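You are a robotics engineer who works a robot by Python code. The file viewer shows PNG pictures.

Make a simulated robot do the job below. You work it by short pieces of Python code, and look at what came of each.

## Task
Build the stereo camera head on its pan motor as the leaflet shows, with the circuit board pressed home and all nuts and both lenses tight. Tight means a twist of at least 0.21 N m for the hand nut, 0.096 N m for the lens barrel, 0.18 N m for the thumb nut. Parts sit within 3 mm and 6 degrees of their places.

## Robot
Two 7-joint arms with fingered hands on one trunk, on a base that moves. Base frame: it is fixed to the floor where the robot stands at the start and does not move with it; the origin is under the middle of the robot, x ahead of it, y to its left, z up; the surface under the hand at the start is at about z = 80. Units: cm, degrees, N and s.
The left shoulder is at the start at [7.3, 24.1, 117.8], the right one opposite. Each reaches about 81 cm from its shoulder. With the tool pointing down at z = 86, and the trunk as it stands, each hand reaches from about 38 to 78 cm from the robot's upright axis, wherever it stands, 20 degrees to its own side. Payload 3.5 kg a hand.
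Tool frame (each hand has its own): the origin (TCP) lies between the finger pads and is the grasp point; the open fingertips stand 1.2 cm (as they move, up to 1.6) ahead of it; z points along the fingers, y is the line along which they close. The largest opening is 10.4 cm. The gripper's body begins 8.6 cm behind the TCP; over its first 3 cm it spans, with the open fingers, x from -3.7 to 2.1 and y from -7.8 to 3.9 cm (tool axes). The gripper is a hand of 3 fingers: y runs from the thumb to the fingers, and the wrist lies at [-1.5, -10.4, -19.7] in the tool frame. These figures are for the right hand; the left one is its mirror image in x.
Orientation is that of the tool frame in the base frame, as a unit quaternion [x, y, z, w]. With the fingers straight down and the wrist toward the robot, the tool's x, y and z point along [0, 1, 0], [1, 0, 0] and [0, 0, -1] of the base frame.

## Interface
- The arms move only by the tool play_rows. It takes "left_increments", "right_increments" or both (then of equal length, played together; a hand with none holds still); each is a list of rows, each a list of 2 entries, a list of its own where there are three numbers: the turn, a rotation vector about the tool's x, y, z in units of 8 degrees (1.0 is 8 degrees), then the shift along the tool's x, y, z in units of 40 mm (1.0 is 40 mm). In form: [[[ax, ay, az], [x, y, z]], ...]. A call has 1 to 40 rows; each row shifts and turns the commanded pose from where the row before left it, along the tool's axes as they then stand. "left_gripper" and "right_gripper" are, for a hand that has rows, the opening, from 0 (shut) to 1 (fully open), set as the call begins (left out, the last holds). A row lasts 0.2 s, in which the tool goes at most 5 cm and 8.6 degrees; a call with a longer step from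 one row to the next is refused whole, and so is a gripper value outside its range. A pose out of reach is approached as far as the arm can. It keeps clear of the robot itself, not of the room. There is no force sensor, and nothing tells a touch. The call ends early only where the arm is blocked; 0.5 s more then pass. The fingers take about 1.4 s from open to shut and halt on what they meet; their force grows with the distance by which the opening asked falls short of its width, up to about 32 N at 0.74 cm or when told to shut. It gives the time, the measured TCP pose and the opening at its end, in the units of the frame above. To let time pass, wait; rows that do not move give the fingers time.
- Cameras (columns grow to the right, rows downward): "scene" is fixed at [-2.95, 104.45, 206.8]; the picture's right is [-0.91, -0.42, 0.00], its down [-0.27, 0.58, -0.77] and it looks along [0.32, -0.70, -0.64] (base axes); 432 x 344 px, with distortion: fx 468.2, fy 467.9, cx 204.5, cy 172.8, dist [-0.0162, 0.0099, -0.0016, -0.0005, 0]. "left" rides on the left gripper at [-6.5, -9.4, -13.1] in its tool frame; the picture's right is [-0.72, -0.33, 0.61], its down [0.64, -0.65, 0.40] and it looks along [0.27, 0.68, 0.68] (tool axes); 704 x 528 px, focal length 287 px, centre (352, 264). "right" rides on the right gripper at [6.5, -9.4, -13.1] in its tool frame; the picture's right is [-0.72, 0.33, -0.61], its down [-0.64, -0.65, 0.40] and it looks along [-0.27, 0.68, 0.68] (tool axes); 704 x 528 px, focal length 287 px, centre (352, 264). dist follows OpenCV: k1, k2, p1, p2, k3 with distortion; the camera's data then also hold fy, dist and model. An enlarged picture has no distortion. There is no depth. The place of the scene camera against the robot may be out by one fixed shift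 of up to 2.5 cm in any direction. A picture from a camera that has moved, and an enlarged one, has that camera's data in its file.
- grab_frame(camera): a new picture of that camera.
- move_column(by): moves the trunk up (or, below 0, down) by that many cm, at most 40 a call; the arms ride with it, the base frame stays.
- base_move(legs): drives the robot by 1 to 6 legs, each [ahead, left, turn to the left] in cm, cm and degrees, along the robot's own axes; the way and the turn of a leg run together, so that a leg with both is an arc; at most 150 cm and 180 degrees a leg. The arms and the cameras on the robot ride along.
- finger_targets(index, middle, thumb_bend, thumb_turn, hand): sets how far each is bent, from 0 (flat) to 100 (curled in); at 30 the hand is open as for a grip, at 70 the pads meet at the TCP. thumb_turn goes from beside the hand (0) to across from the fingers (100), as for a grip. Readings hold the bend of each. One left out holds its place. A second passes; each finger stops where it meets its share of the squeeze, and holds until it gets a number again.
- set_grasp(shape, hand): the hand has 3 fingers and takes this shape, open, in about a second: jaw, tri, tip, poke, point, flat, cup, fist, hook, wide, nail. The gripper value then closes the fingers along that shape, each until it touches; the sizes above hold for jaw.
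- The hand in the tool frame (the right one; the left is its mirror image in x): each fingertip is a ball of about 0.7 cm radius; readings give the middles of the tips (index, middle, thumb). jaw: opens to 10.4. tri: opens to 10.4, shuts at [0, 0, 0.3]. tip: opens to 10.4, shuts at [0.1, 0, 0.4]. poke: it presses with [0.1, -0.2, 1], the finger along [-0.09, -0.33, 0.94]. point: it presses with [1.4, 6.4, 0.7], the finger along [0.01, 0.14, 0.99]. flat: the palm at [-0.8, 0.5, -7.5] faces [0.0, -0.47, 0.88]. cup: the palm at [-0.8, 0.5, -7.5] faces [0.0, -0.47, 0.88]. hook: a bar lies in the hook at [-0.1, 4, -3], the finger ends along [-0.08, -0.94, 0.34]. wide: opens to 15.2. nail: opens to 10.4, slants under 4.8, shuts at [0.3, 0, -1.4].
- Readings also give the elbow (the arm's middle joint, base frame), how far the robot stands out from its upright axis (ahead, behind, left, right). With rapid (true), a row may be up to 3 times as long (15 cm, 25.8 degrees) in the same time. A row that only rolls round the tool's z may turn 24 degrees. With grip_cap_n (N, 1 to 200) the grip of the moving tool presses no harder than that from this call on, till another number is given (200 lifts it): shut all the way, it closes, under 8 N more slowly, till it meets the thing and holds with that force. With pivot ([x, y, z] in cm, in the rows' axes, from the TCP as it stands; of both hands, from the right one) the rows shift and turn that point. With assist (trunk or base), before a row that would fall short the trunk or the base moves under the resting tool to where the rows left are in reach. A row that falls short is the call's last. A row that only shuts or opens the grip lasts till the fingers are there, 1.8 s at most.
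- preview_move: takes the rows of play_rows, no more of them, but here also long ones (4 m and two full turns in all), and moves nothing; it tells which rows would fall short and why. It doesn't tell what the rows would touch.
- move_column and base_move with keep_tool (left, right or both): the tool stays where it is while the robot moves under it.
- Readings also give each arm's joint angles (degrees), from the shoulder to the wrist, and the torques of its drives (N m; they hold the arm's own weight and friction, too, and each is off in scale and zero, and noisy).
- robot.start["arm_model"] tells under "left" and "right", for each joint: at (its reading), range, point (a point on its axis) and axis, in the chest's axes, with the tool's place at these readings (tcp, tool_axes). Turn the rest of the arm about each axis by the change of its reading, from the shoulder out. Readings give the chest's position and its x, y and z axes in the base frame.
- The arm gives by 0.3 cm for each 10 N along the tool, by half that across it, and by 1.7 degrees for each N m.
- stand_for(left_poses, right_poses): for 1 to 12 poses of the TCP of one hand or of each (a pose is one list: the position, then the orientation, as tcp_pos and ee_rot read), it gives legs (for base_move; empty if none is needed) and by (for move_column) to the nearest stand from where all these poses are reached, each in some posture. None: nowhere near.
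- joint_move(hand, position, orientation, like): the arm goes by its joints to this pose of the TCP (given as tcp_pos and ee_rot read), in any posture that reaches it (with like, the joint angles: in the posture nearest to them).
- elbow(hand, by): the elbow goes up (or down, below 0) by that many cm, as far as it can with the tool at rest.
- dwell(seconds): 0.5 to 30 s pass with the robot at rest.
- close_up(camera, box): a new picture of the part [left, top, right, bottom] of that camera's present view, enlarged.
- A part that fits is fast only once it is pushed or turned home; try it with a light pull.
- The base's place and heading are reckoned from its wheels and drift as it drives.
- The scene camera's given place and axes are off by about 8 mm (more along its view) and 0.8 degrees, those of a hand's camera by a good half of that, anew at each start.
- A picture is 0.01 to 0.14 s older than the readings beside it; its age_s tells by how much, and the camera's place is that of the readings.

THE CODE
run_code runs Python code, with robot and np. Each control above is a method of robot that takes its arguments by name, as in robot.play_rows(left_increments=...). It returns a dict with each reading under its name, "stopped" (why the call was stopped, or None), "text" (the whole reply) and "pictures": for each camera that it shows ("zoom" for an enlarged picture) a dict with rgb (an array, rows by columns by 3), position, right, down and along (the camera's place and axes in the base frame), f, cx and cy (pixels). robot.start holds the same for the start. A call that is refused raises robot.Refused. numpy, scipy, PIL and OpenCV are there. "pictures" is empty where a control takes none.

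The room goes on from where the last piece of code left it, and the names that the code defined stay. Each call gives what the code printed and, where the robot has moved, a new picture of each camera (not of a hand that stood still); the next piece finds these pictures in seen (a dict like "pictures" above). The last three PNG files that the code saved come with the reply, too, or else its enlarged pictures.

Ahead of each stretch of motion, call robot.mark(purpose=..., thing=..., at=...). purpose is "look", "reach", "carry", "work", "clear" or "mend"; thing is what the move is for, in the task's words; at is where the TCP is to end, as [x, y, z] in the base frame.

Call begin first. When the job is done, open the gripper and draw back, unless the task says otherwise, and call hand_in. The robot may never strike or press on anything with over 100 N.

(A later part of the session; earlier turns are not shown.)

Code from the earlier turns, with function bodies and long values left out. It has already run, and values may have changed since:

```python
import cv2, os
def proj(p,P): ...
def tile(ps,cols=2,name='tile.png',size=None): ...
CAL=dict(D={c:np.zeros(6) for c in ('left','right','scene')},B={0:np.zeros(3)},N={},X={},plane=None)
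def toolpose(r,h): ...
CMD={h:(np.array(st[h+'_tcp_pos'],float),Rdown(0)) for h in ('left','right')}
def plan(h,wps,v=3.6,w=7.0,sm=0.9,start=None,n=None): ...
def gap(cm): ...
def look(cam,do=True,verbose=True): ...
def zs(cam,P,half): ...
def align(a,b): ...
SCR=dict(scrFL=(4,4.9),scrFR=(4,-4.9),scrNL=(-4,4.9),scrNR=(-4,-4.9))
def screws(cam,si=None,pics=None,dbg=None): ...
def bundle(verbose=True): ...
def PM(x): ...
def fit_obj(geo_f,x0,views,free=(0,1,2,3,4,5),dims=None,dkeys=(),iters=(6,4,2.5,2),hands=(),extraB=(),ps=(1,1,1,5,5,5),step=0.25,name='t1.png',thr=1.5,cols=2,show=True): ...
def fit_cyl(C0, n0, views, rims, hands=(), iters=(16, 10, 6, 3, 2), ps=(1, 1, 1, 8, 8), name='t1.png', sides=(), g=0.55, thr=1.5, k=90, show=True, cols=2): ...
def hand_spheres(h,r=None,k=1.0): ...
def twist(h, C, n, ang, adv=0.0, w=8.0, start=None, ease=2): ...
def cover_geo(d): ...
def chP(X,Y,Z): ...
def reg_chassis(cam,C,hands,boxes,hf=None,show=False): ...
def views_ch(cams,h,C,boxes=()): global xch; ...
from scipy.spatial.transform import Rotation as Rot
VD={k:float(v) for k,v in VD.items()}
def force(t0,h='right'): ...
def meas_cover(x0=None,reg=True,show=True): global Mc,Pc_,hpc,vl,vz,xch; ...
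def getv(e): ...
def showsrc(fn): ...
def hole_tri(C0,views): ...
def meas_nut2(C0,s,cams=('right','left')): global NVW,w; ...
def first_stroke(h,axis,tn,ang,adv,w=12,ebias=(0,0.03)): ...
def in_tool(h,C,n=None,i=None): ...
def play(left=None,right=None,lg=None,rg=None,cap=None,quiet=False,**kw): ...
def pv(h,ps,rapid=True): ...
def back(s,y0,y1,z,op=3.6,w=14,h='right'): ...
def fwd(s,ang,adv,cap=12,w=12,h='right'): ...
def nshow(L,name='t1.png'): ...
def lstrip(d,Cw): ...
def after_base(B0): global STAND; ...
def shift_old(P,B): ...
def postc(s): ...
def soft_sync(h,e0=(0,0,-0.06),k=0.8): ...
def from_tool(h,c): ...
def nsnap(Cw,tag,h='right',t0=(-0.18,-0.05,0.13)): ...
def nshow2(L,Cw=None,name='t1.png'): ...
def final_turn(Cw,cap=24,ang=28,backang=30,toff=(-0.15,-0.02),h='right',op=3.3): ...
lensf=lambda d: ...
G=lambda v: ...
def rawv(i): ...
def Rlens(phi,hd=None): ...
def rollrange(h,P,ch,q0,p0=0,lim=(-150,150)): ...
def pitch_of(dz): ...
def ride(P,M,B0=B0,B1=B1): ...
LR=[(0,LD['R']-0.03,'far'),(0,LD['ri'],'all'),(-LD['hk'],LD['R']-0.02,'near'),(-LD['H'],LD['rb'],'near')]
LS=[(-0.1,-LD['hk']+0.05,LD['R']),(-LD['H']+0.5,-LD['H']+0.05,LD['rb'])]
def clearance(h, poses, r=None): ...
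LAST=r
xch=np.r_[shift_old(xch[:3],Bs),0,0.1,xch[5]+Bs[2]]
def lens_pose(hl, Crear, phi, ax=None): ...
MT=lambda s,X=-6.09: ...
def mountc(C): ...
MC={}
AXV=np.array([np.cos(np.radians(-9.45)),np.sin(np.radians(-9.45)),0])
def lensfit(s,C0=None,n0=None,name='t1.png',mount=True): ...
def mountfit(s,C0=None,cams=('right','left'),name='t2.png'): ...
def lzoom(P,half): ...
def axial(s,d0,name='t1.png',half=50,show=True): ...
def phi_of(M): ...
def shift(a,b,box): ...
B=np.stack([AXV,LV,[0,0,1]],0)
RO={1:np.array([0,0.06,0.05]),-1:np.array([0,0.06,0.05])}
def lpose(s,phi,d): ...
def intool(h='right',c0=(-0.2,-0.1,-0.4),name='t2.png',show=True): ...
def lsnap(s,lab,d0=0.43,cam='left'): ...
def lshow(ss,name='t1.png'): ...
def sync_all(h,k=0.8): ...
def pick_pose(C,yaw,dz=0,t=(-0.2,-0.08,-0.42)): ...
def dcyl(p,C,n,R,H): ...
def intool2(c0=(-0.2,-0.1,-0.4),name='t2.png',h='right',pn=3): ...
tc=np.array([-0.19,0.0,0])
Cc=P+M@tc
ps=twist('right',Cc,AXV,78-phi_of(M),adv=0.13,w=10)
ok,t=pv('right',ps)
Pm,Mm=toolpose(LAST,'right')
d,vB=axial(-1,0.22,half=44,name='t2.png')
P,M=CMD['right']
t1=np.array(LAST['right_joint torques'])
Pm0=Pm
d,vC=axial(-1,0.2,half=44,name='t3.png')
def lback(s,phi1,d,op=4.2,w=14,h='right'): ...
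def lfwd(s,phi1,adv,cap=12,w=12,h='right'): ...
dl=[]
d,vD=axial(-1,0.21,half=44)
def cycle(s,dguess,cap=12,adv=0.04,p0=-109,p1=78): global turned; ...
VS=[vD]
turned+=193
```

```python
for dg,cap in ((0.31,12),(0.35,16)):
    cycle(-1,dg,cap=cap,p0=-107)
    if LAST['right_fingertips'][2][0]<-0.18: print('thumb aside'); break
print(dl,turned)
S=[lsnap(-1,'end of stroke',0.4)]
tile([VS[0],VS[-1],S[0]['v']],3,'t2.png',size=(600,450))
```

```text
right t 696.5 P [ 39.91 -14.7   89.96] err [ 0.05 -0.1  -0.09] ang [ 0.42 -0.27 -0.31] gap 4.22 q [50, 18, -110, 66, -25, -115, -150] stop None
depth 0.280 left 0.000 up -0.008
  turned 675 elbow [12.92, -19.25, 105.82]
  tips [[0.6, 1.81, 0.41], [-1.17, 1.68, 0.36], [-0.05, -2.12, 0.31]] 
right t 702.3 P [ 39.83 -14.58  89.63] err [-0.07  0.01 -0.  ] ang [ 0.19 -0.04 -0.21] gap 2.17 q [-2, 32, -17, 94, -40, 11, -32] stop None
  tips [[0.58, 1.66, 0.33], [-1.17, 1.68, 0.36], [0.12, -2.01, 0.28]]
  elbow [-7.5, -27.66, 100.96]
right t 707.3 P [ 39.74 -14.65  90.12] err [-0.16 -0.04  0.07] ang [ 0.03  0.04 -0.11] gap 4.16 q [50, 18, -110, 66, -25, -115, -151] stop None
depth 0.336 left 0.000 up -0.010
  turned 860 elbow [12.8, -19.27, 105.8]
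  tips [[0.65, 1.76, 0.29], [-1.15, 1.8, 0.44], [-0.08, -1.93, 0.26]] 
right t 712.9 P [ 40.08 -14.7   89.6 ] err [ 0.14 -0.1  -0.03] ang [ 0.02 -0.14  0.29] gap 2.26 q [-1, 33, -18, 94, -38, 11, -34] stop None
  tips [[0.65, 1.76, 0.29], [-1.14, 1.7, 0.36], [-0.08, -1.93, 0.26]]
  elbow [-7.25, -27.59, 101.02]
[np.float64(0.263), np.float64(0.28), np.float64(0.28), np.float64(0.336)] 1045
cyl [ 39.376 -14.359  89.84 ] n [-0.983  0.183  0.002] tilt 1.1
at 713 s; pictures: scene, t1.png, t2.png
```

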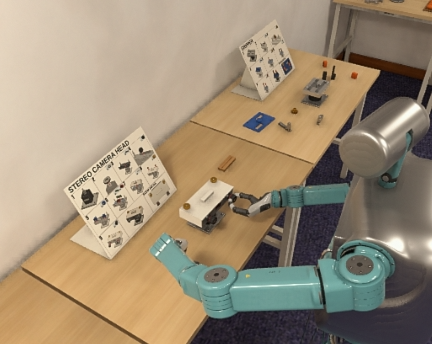

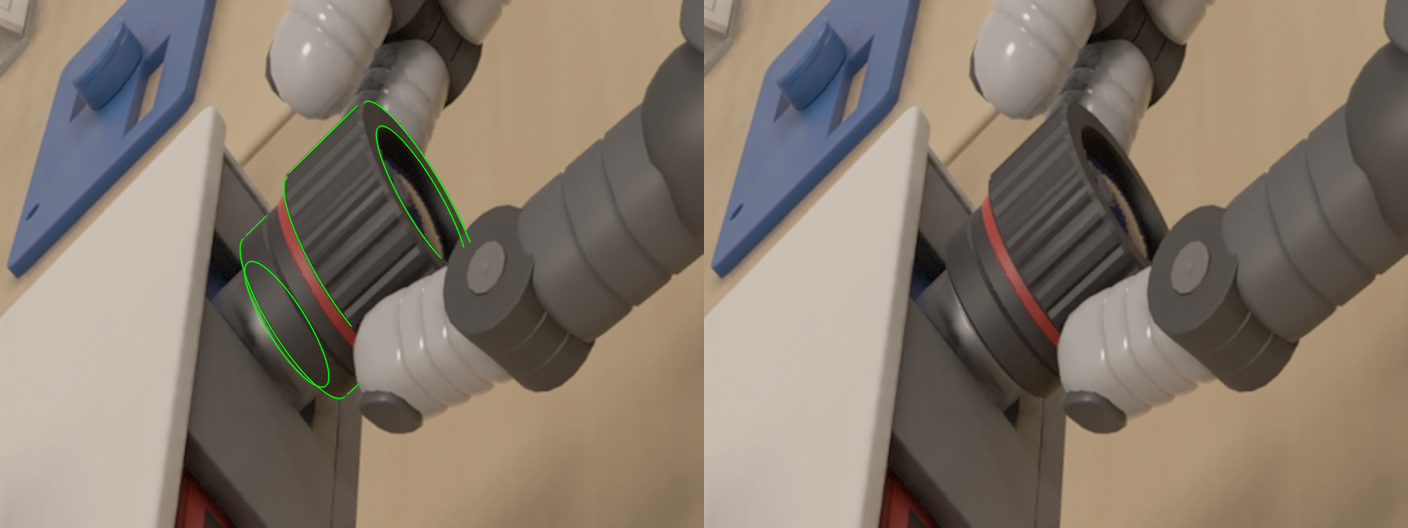

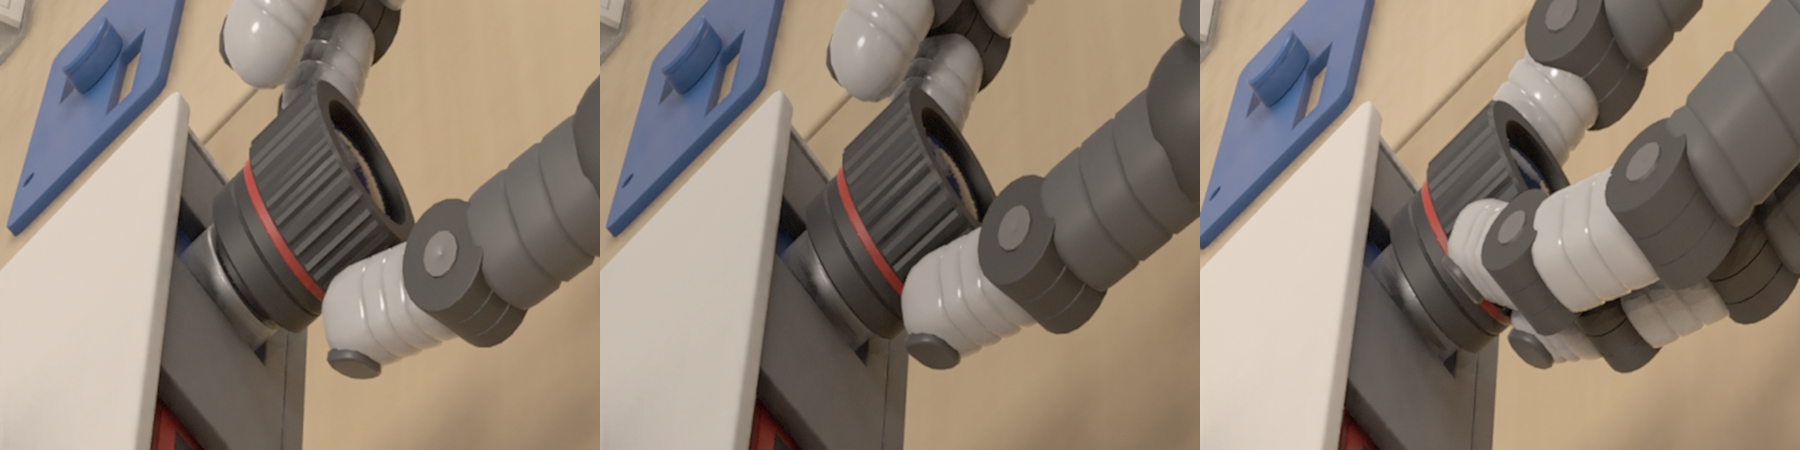

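```python
robot.mark(purpose='work',thing='lens',at=[float(a_) for a_ in lpose(-1,-30,0.38)[0]])
lback(-1,-32,0.38); a=intool(); S.append(lsnap(-1,'back',0.4))
c=a['M'].T@(a['C']-a['P'])
P,M=CMD['right']; P=P+M@np.array([c[0]+0.2,c[1]+0.07,0])*0.8
play(right=[(P,M)]*5,rg=0.0,cap=18); print(LAST['right_fingertips']); S.append(lsnap(-1,'grip',0.4))
Cb=P+M@np.array([-0.2,-0.07,0])
play(right=twist('right',Cb,AXV,42,0.0,w=7,ease=1)); print(LAST['right_fingertips']); S.append(lsnap(-1,'+42',0.4))
b=intool(name='t3.png')
lshow(S)
```

```text
right t 716.7 P [ 39.93 -14.79  89.92] err [0.04 0.02 0.02] ang [-0.28  0.17 -0.01] gap 4.08 q [47, 38, -87, 100, -10, -90, -108] stop None
cyl [ 39.47  -14.303  89.863] n [-0.982  0.189  0.001] tilt 1.4
in tool [-0.373 -0.166 -0.534]
cyl [ 39.397 -14.223  89.822] n [-0.983  0.183  0.001] tilt 1.1
right t 718.2 P [ 40.05 -14.7   89.99] err [ 0.13 -0.05  0.1 ] ang [ 0.07 -0.   -0.09] gap 2.32 q [47, 37, -87, 100, -10, -90, -108] stop None
[[0.52, 1.79, 0.39], [-1.23, 1.81, 0.32], [0.06, -1.9, 0.41]]
cyl [ 39.409 -14.198  89.759] n [-0.984  0.178 -0.02 ] tilt 1.4
right t 720.2 P [ 39.84 -14.82  89.78] err [-0.08 -0.19  0.04] ang [ 0.1   0.44 -0.28] gap 2.16 q [40, 50, -76, 109, -8, -59, -81] stop None
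[[0.72, 1.74, 0.32], [-1.02, 1.94, 0.45], [-0.17, -1.89, 0.32]]
cyl [ 39.416 -14.12   89.844] n [-0.98   0.197  0.   ] tilt 1.9
cyl [ 39.987 -14.395  89.695] n [-0.989  0.15   0.015] tilt 1.2
in tool [-0.422  0.16   0.074]
at 720 s; pictures: scene, right, t2.png, t3.png, t1.png
```

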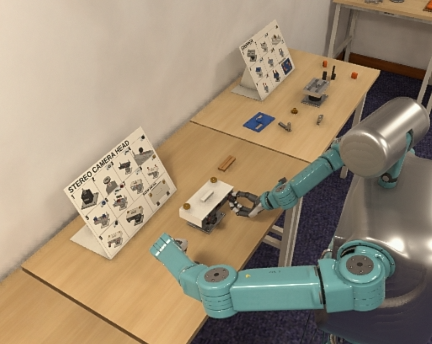

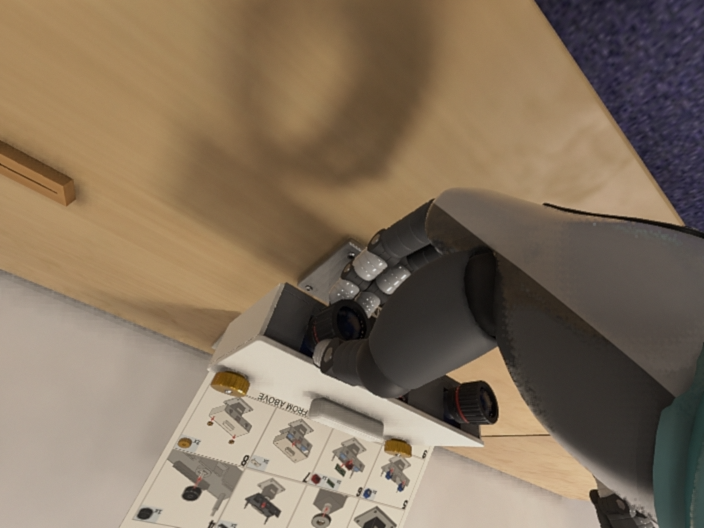

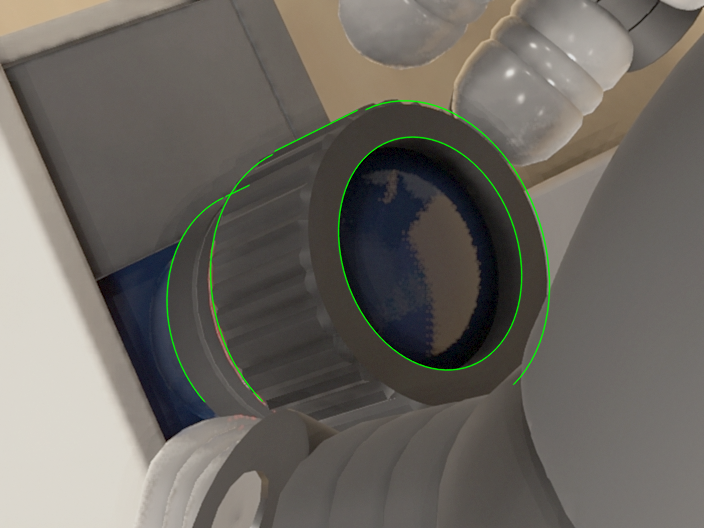

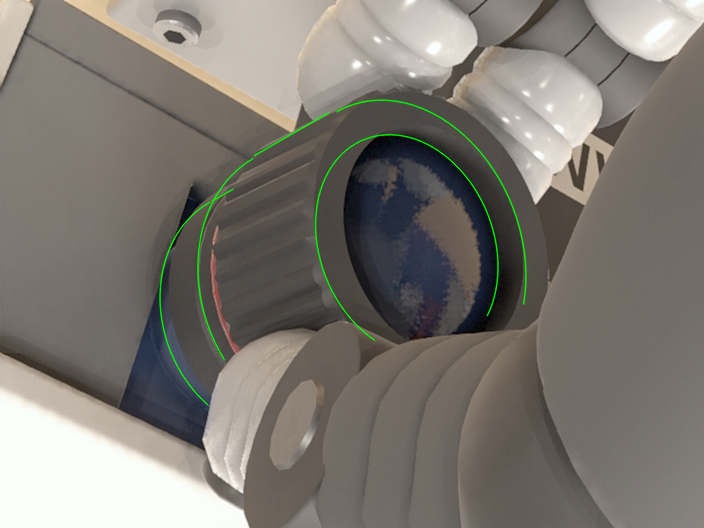

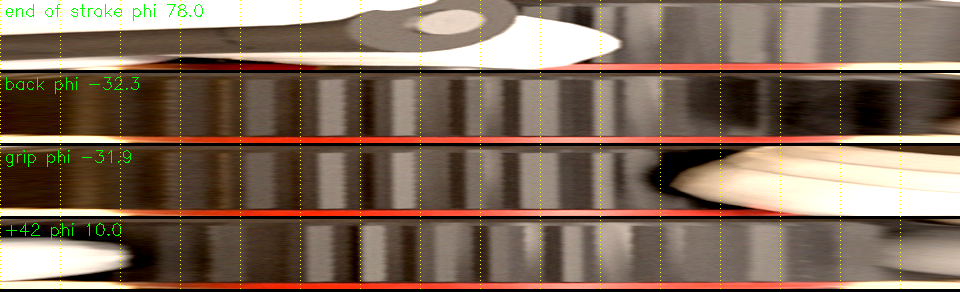

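```python
P,M=CMD['right']; Cb=P+M@np.array([-0.25,-0.03,0])
for k in (52,62):
    play(right=twist('right',Cb,AXV,10,0,w=5,ease=1)); print(LAST['right_fingertips']); S.append(lsnap(-1,'+%d'%k,0.4))
lshow(S[2:])
```

```text
right t 721.1 P [ 39.85 -14.8   89.75] err [-0.07 -0.18  0.05] ang [-0.22  0.35 -0.32] gap 2.2 q [37, 52, -73, 109, -10, -50, -73] stop None
[[0.72, 1.74, 0.32], [-1.01, 1.87, 0.4], [-0.11, -1.95, 0.31]]
cyl [ 39.423 -14.209  89.846] n [-0.981  0.196 -0.001] tilt 1.9
right t 721.9 P [ 40.02 -14.85  89.76] err [ 0.09 -0.26  0.1 ] ang [-0.49  0.46 -0.29] gap 2.19 q [33, 54, -69, 108, -14, -42, -64] stop None
[[0.65, 1.56, 0.33], [-1.01, 1.87, 0.4], [-0.11, -1.95, 0.31]]
cyl [ 39.41  -14.135  89.879] n [-0.981  0.195  0.001] tilt 1.8
at 722 s; pictures: scene, right, t1.png
```

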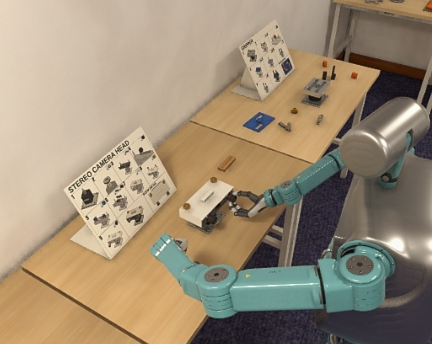

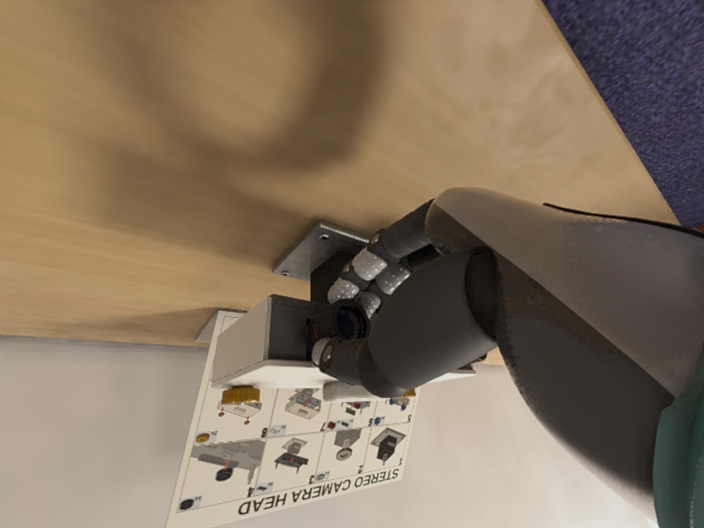

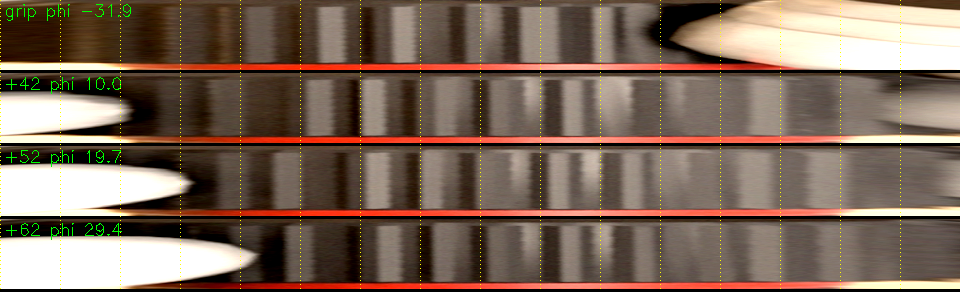

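```python
for k,a_ in ((69,7),(76,7)):
    play(right=twist('right',Cb,AXV,a_,0,w=5,ease=1)); print(LAST['right_fingertips']); S.append(lsnap(-1,'+%d'%k,0.4))
lshow(S[3:])
```

```text
right t 722.8 P [ 39.9  -14.88  89.51] err [-0.03 -0.31 -0.13] ang [-0.17  0.49 -0.07] gap 2.15 q [30, 55, -65, 107, -18, -35, -56] stop None
[[0.78, 1.43, 0.31], [-1.04, 1.86, 0.33], [0.6, -1.67, 0.17]]
cyl [ 39.405 -14.122  89.913] n [-0.98   0.198  0.005] tilt 2.0
right t 724.0 P [ 39.89 -14.93  89.4 ] err [-0.05 -0.38 -0.22] ang [-0.08  0.47 -0.39] gap 2.15 q [25, 54, -60, 106, -24, -28, -48] stop None
[[0.55, 1.32, 0.23], [-1.07, 1.93, 0.35], [0.24, -1.73, 0.23]]
cyl [ 39.409 -14.141  89.912] n [-0.98   0.2    0.005] tilt 2.1
at 724 s; pictures: scene, right, t1.png
```

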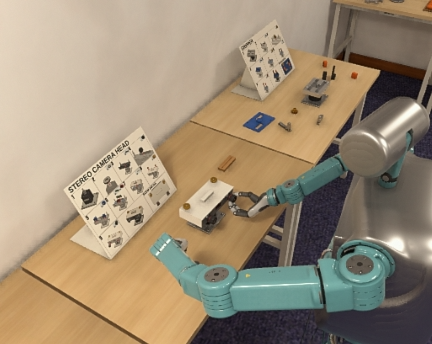

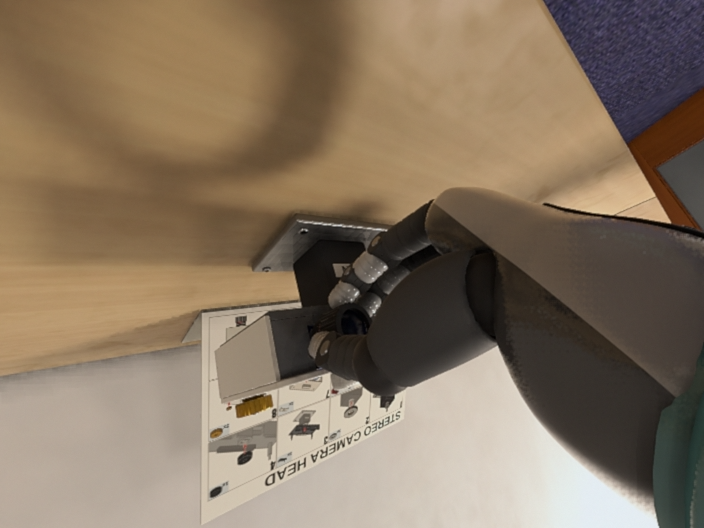

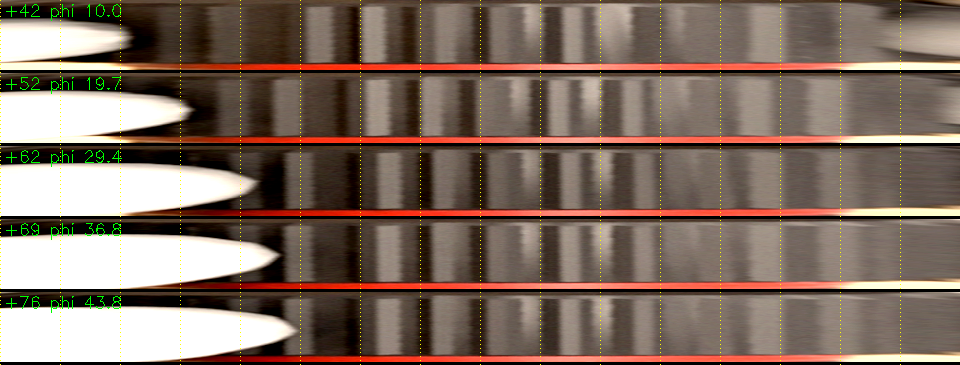

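```python
Pb,Mb=toolpose(LAST,'right')
play(right=[CMD['right']],rg=gap(4.2)); Pa,Ma=toolpose(LAST,'right')
print('spring',np.degrees(Rot.from_matrix(Ma@Mb.T).as_rotvec())@B.T, B@(Pa-Pb))
S.append(lsnap(-1,'open',0.4)); lshow(S[-3:])
o=intool2(c0=(-0.45,0.0,-0.45),pn=1.5)
```

```text
right t 725.3 P [ 39.88 -14.63  89.57] err [-0.06 -0.08 -0.05] ang [ 0.23  0.14 -0.09] gap 4.15 q [25, 54, -60, 106, -24, -28, -48] stop None
spring [ 0.355 -0.282  0.301] [-0.059  0.294  0.17 ]
cyl [ 39.436 -14.177  89.831] n [-0.981  0.195 -0.002] tilt 1.8
cyl [ 39.418 -14.409  89.829] n [-0.999  0.047 -0.012] tilt 6.8
in tool [-0.281 -0.085 -0.493] [ 0.095 -0.071 -0.993]
at 725 s; pictures: scene, right, t1.png, t2.png
```

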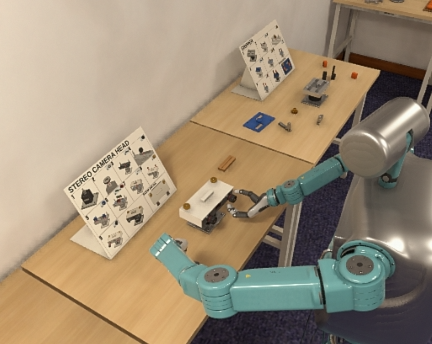

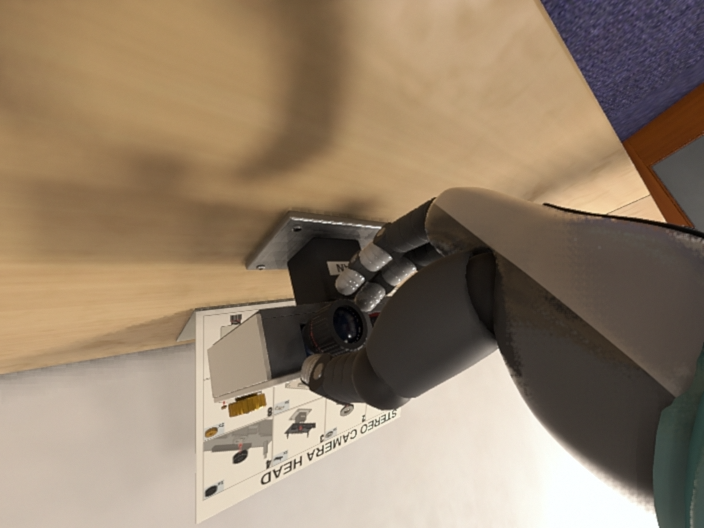

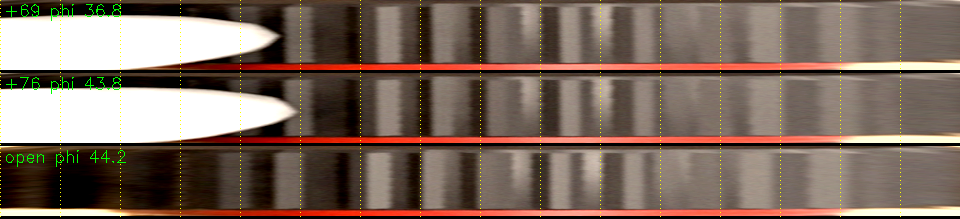

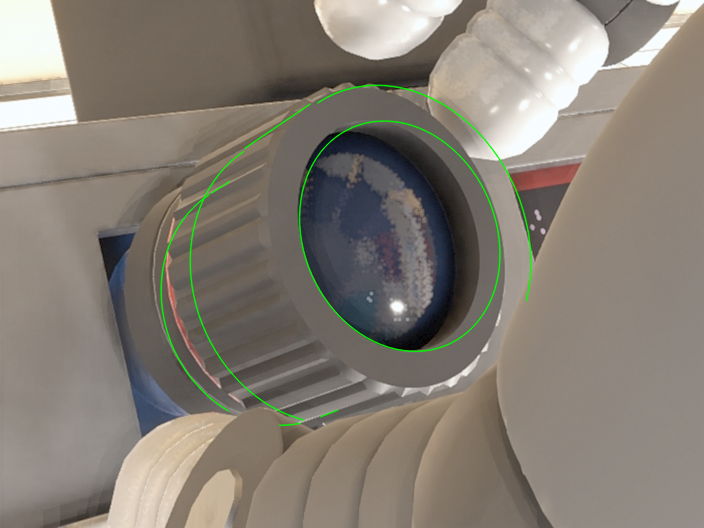

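```python
o=intool2(c0=(-0.1,-0.1,-0.45),pn=1.5)
Cl2,nl2,vl=lensfit(-1,C0=None)
```

```text
cyl [ 39.544 -14.455  89.786] n [-0.979  0.204  0.005] tilt 2.3
in tool [-0.233 -0.072 -0.361] [-0.03   0.028 -0.999]
station 209 left 26
station 210 right 23
cyl [ 39.469 -14.321  89.737] n [-0.98   0.2   -0.011] tilt 2.2
in tool [array([-0.213, -0.117, -0.423]), array([-0.017,  0.036, -0.999])] rear-mount (in,left,up) [ 0.376  0.197 -0.002] front [-2.268  0.292 -0.03 ] axis [ 0.999 -0.036  0.011]
at 725 s; pictures: t2.png, t1.png
```

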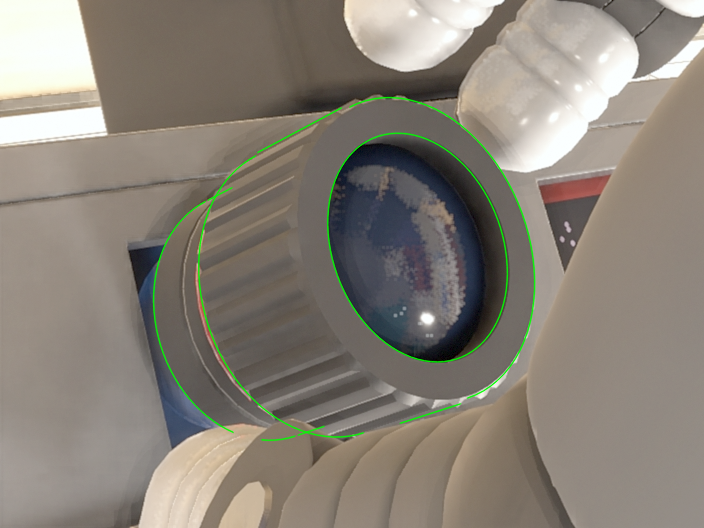

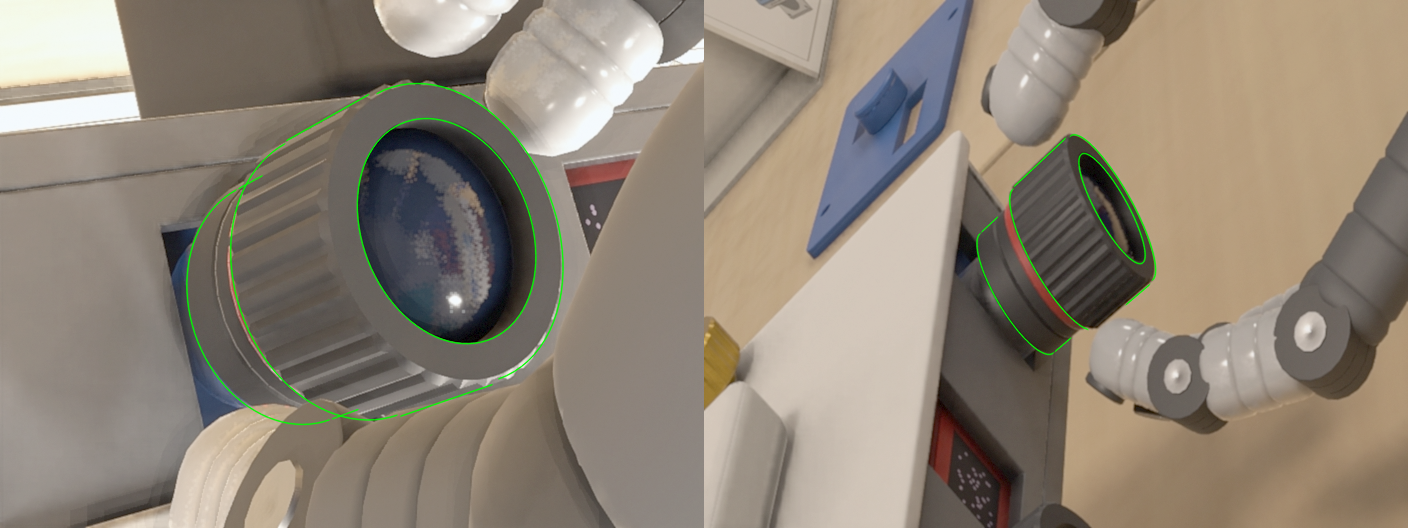

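```python
sync_all('right',0.8)
P,M=CMD['right']; AX2=np.array([np.cos(np.radians(-11.0)),np.sin(np.radians(-11.0)),0])
Cb=P+M@np.array([-0.21,-0.12,0.3]); M2=align(M[:,2],AX2)@M; P2=Cb-M2@np.array([-0.05,-0.09,0.3])
robot.mark(purpose='work',thing='lens',at=[float(a_) for a_ in P2])
play(right=[(P2,M2)]*6,rg=0.0,cap=20); print(LAST['right_fingertips']); S=[S[-1],lsnap(-1,'grip',0.4)]
Mg=toolpose(LAST,'right')[1]
for k in (8,16):
    play(right=twist('right',Cb,AX2,8,0,w=5,ease=1)); print(LAST['right_fingertips']); S.append(lsnap(-1,'+%d'%k,0.4))
lshow(S)
```

```text
right t 726.9 P [ 40.08 -14.55  89.78] err [ 0.17 -0.04  0.07] ang [0.06 0.25 0.14] gap 2.15 q [26, 54, -61, 106, -24, -31, -47] stop None
[[0.61, 1.72, 0.39], [-1.15, 1.65, 0.45], [0.03, -2.04, 0.33]]
cyl [ 39.418 -14.126  89.867] n [-0.982  0.189  0.003] tilt 1.4
right t 727.9 P [ 39.99 -14.45  89.64] err [ 0.08  0.05 -0.08] ang [-0.37  0.23  0.04] gap 2.08 q [20, 52, -54, 104, -32, -24, -37] stop None
[[0.61, 1.73, 0.31], [-1.15, 1.65, 0.45], [-0.1, -2.03, 0.26]]
cyl [ 39.427 -14.127  89.899] n [-0.981  0.193  0.004] tilt 1.7
right t 728.8 P [ 39.97 -14.45  89.6 ] err [ 0.06  0.04 -0.12] ang [-0.54  0.25 -0.23] gap 1.97 q [12, 49, -44, 102, -41, -16, -28] stop None
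[[0.61, 1.69, 0.26], [-1.15, 1.65, 0.45], [-0.32, -1.97, 0.21]]
cyl [ 39.401 -14.046  89.939] n [-0.981  0.193  0.003] tilt 1.7
at 729 s; pictures: scene, right, t1.png
```

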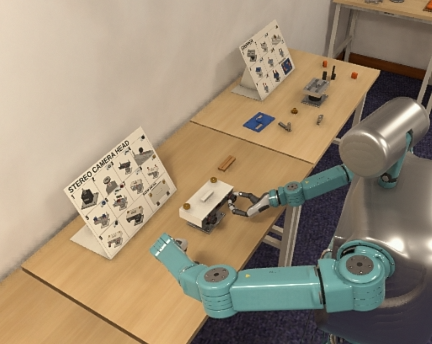

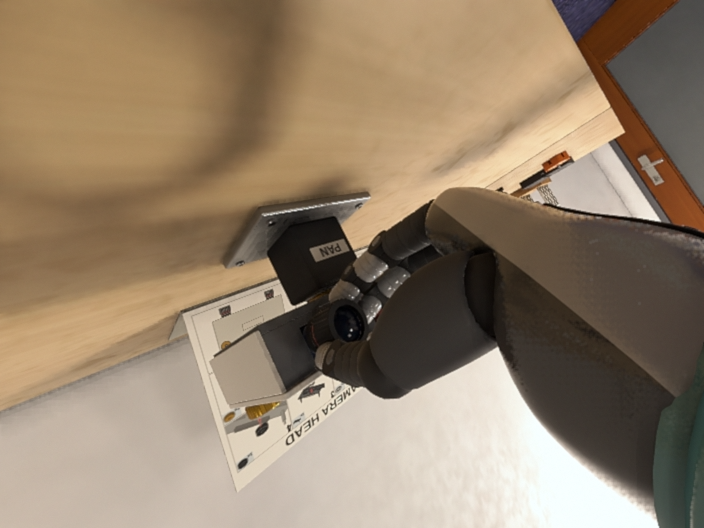

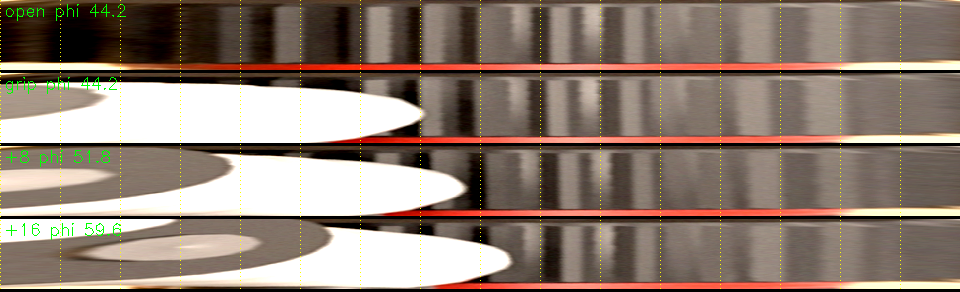

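```python
Pb,Mb=toolpose(LAST,'right')
robot.mark(purpose='clear',thing='lens',at=[float(a_) for a_ in CMD['right'][0]-6*AXV])
play(right=[CMD['right']],rg=gap(4.4)); Pa,Ma=toolpose(LAST,'right')
print('spring',np.degrees(Rot.from_matrix(Ma@Mb.T).as_rotvec())@B.T, B@(Pa-Pb))
S.append(lsnap(-1,'open',0.4)); lshow(S[-3:])
va=lzoom(MC[1]-0.6*AXV,44); vb=lzoom(MC[-1]-0.6*AXV,44)
tile([va,vb],2,'t2.png')
showsrc(chP); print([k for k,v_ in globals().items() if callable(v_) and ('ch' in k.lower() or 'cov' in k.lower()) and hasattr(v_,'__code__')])
```

```text
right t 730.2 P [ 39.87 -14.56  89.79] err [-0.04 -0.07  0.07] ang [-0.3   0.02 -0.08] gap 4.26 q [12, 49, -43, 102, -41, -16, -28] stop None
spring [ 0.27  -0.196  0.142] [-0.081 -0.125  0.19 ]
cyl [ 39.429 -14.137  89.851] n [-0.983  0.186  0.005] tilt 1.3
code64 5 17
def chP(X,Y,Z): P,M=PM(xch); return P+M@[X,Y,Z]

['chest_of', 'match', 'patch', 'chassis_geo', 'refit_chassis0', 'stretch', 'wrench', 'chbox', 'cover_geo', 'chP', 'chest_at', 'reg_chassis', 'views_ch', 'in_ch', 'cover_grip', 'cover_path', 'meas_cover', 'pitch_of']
at 730 s; pictures: scene, right, t1.png, t2.png
```

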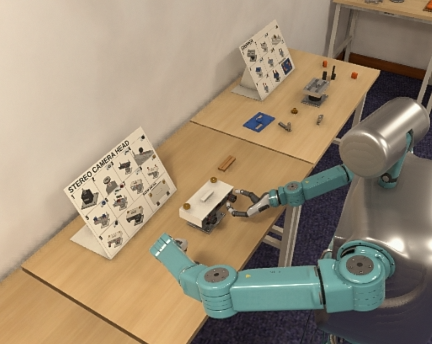

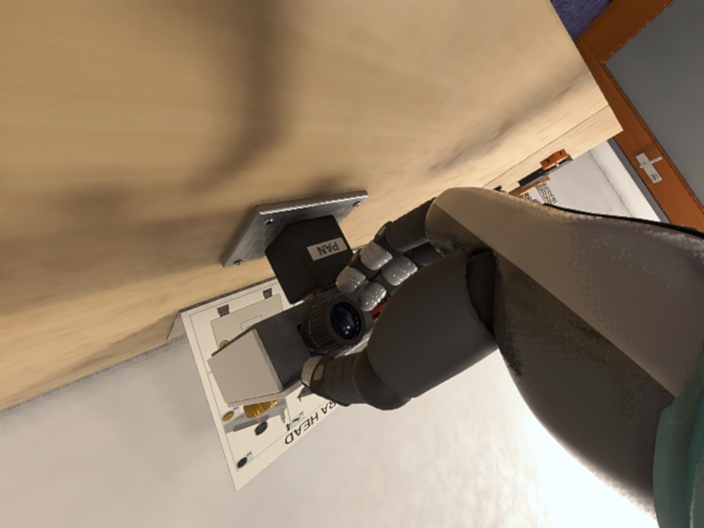

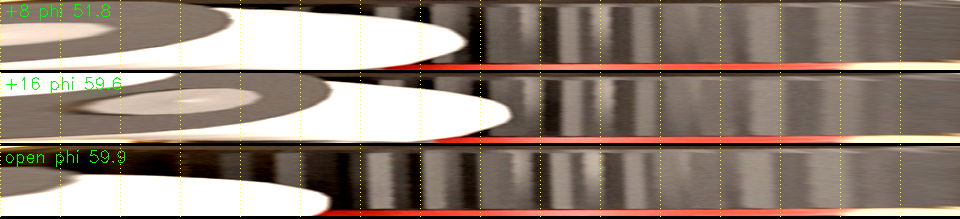

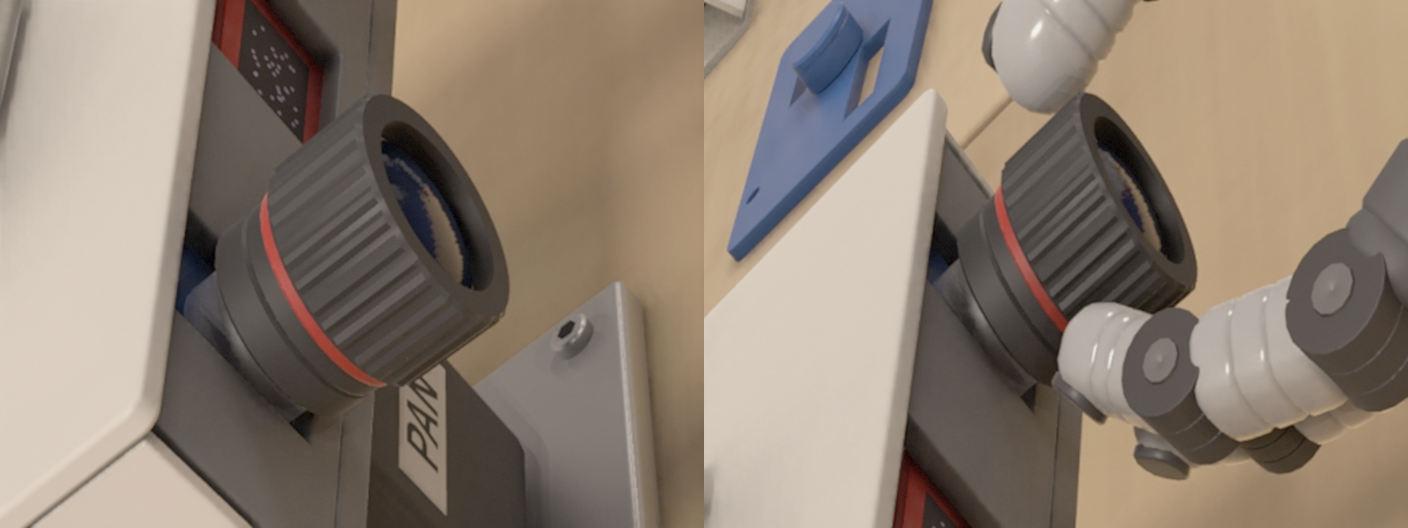

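```python
sync_all('right',0.8)
P,M=CMD['right']; Pe=P-10*AXV+np.array([0,0,3.0]); Me=Rlens(15)
ps=plan('right',[(P-3.5*AXV,M,1.6),(Pe,Me,2.5,7)]); ok,t=pv('right',ps); print(ok,t[:200],clearance('right',ps)); assert ok
robot.mark(purpose='clear',thing='lens',at=[float(a_) for a_ in Pe])
play(right=ps,rg=gap(7.0))
for c in ('left','right'):
    look(c,do=False); screws(c)
bundle(False)
showsrc(meas_cover); showsrc(reg_chassis); showsrc(views_ch); showsrc(cover_geo)
vr=[G(zs('right',chP(-4,0,3),170)),G(zs('left',chP(-3,0,3),150))]
tile(vr,2,'t1.png')
```

```text
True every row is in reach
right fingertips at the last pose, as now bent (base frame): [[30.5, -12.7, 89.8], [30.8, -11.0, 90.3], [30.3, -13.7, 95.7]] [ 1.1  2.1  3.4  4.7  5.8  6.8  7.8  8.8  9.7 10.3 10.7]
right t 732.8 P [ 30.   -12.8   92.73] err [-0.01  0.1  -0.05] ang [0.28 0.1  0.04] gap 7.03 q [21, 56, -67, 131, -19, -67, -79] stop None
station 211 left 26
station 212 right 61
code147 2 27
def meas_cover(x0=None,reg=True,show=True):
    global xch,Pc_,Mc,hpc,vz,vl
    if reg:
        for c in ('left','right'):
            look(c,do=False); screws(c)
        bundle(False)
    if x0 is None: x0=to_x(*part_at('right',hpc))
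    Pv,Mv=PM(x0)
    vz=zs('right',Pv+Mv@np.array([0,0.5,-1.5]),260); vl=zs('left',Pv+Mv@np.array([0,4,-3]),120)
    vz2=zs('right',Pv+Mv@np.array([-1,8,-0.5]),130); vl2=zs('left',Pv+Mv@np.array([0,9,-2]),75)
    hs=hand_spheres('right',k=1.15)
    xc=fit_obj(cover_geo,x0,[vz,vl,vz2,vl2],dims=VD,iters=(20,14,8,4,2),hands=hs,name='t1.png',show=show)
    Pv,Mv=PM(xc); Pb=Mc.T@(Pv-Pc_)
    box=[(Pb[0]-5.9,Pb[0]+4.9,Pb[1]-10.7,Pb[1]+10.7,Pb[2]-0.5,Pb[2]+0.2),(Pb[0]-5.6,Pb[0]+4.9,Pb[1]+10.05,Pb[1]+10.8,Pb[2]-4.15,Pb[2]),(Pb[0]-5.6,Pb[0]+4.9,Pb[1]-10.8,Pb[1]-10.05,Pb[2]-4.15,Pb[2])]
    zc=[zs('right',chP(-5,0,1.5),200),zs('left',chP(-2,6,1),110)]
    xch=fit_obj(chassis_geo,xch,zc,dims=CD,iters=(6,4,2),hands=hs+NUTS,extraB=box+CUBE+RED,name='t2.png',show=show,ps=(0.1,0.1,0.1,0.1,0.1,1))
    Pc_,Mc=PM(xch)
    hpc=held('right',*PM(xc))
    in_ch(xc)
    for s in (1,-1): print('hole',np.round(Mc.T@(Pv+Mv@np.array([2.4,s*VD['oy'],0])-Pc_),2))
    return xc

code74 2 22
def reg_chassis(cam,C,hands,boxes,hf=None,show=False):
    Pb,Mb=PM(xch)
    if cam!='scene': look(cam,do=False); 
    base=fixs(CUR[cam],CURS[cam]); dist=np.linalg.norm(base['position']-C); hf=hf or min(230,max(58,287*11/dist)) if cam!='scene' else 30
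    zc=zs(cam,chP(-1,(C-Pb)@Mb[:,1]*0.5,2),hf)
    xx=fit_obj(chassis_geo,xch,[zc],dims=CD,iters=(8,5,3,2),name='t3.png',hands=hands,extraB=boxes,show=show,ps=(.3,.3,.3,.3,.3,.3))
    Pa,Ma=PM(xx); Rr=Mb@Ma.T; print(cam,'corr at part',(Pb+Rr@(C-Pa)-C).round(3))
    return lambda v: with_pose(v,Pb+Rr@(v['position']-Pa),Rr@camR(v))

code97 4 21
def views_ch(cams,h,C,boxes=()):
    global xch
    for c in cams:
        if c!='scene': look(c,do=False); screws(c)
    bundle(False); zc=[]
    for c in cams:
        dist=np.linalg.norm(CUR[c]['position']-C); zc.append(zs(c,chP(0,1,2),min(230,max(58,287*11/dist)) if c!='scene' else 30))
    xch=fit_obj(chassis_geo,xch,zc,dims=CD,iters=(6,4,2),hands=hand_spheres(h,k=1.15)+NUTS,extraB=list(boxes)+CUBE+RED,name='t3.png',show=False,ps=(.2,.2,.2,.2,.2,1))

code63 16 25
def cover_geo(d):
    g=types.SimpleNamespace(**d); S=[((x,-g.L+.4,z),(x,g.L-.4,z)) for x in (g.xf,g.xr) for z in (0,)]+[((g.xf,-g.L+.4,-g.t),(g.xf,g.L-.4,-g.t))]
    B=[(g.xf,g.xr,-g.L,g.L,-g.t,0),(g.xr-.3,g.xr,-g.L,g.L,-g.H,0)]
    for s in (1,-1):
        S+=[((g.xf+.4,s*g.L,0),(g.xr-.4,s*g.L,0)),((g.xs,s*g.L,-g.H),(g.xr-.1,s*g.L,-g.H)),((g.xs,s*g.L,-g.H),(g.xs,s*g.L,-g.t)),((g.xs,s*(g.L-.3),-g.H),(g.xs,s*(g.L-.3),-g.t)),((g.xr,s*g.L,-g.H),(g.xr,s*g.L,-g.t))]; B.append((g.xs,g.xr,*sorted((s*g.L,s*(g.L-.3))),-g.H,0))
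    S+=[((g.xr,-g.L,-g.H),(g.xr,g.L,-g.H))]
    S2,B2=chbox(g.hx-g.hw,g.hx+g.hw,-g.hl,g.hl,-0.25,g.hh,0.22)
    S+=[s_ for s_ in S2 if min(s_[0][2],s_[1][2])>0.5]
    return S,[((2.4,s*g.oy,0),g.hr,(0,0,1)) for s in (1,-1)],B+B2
at 733 s; pictures: scene, right, t1.png
```

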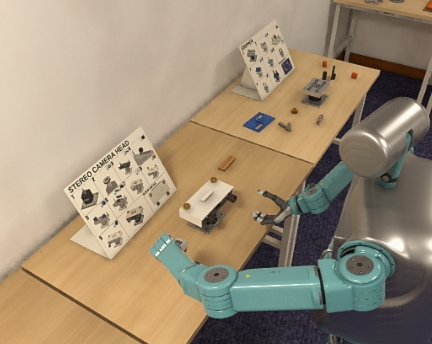

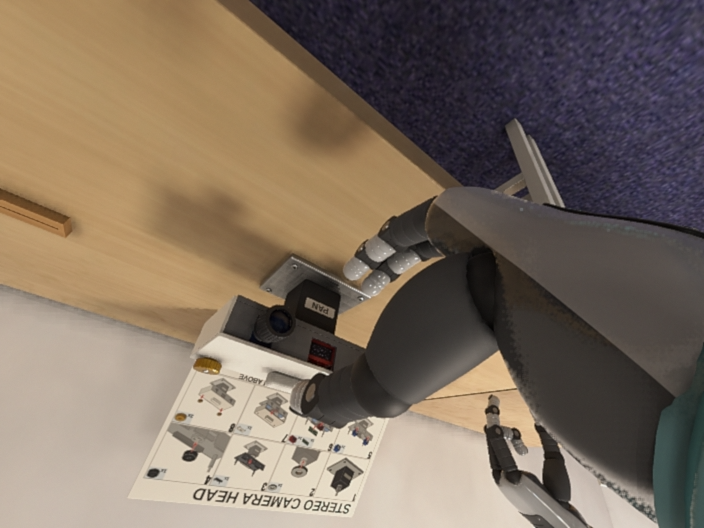

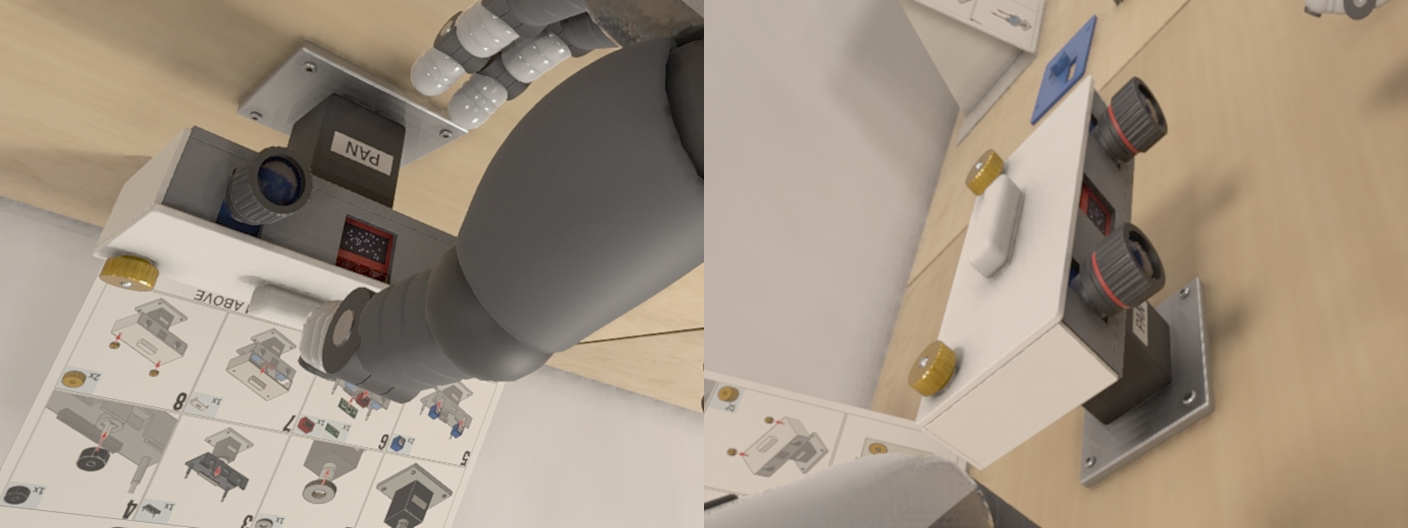

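```python
hs=hand_spheres('right',k=1.15)
x0=np.array(xch,float).copy(); x0[:3]=chP(0,0,5.55)
va=[G(zs('right',chP(-4,-2,3),120)),G(zs('left',chP(-1,0,4),130))]
print(xch, VD)
xc=fit_obj(cover_geo,x0,va,dims=VD,iters=(10,6,4,2),hands=hs,name='t1.png')
print('cover',np.round(xc,2))
Pv,Mv=PM(xc)
res={}
for s in (1,-1):
    C0=Pv+Mv@np.array([-8.42,s*6.58,2.15-5.55])
    vs=[G(zs(c,C0+1.2*AXV,44)) for c in (('left',) if s==1 else ('left','right'))]
    C,n=fit_cyl(C0,-Mv[:,0],vs,LR,hs,sides=LS,g=1.0,name='t%d.png'%(2 if s==1 else 3),ps=(1,0.1 if s==1 else 1,1,3,3),iters=(14,10,6,3,2))
    print(s,'front in cover frame',(Mv.T@(C-Pv)).round(2),(Mv.T@n).round(3))
print(SCR, [ (k,CAL['X'][k].round(2)) for k in SCR if k in CAL['X']])
```

```text
[48.89 -9.37 87.58  0.    0.1  -9.33] {'xf': -5.498877369229048, 'xr': 4.3992372090649345, 'L': 10.423588406961969, 't': 0.2749944199928309, 'H': 3.9150454728910726, 'xs': -5.186320503213279, 'hx': -0.5001310050394434, 'hw': 0.9319922286293567, 'hl': 3.251591804139486, 'hh': 1.1744449672993926, 'oy': 8.627749715972268, 'hr': 0.365573829307525}
pose [ 48.75  -9.34  93.1    0.68   1.71 -10.12] {}
cover [ 48.75  -9.34  93.1    0.68   1.71 -10.12]
cyl [41.117  0.543 90.733] n [-0.997  0.076  0.003] tilt 6.0
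1 front in cover frame [-9.18  8.35 -2.74] [-0.995 -0.101 -0.026]
cyl [ 39.452 -14.34   89.764] n [-0.982  0.191 -0.005] tilt 2.2
-1 front in cover frame [-8.18 -6.6  -3.5 ] [-0.999  0.015 -0.035]
{'scrFL': (4, 4.9), 'scrFR': (4, -4.9), 'scrNL': (-4, 4.9), 'scrNR': (-4, -4.9)} [('scrFL', array([53.26, -5.07, 81.08])), ('scrFR', array([ 51.93, -14.77,  81.08])), ('scrNL', array([45.54, -4.  , 81.08])), ('scrNR', array([ 44.2 , -13.71,  81.08]))]
at 733 s; pictures: t1.png, t2.png, t3.png
```

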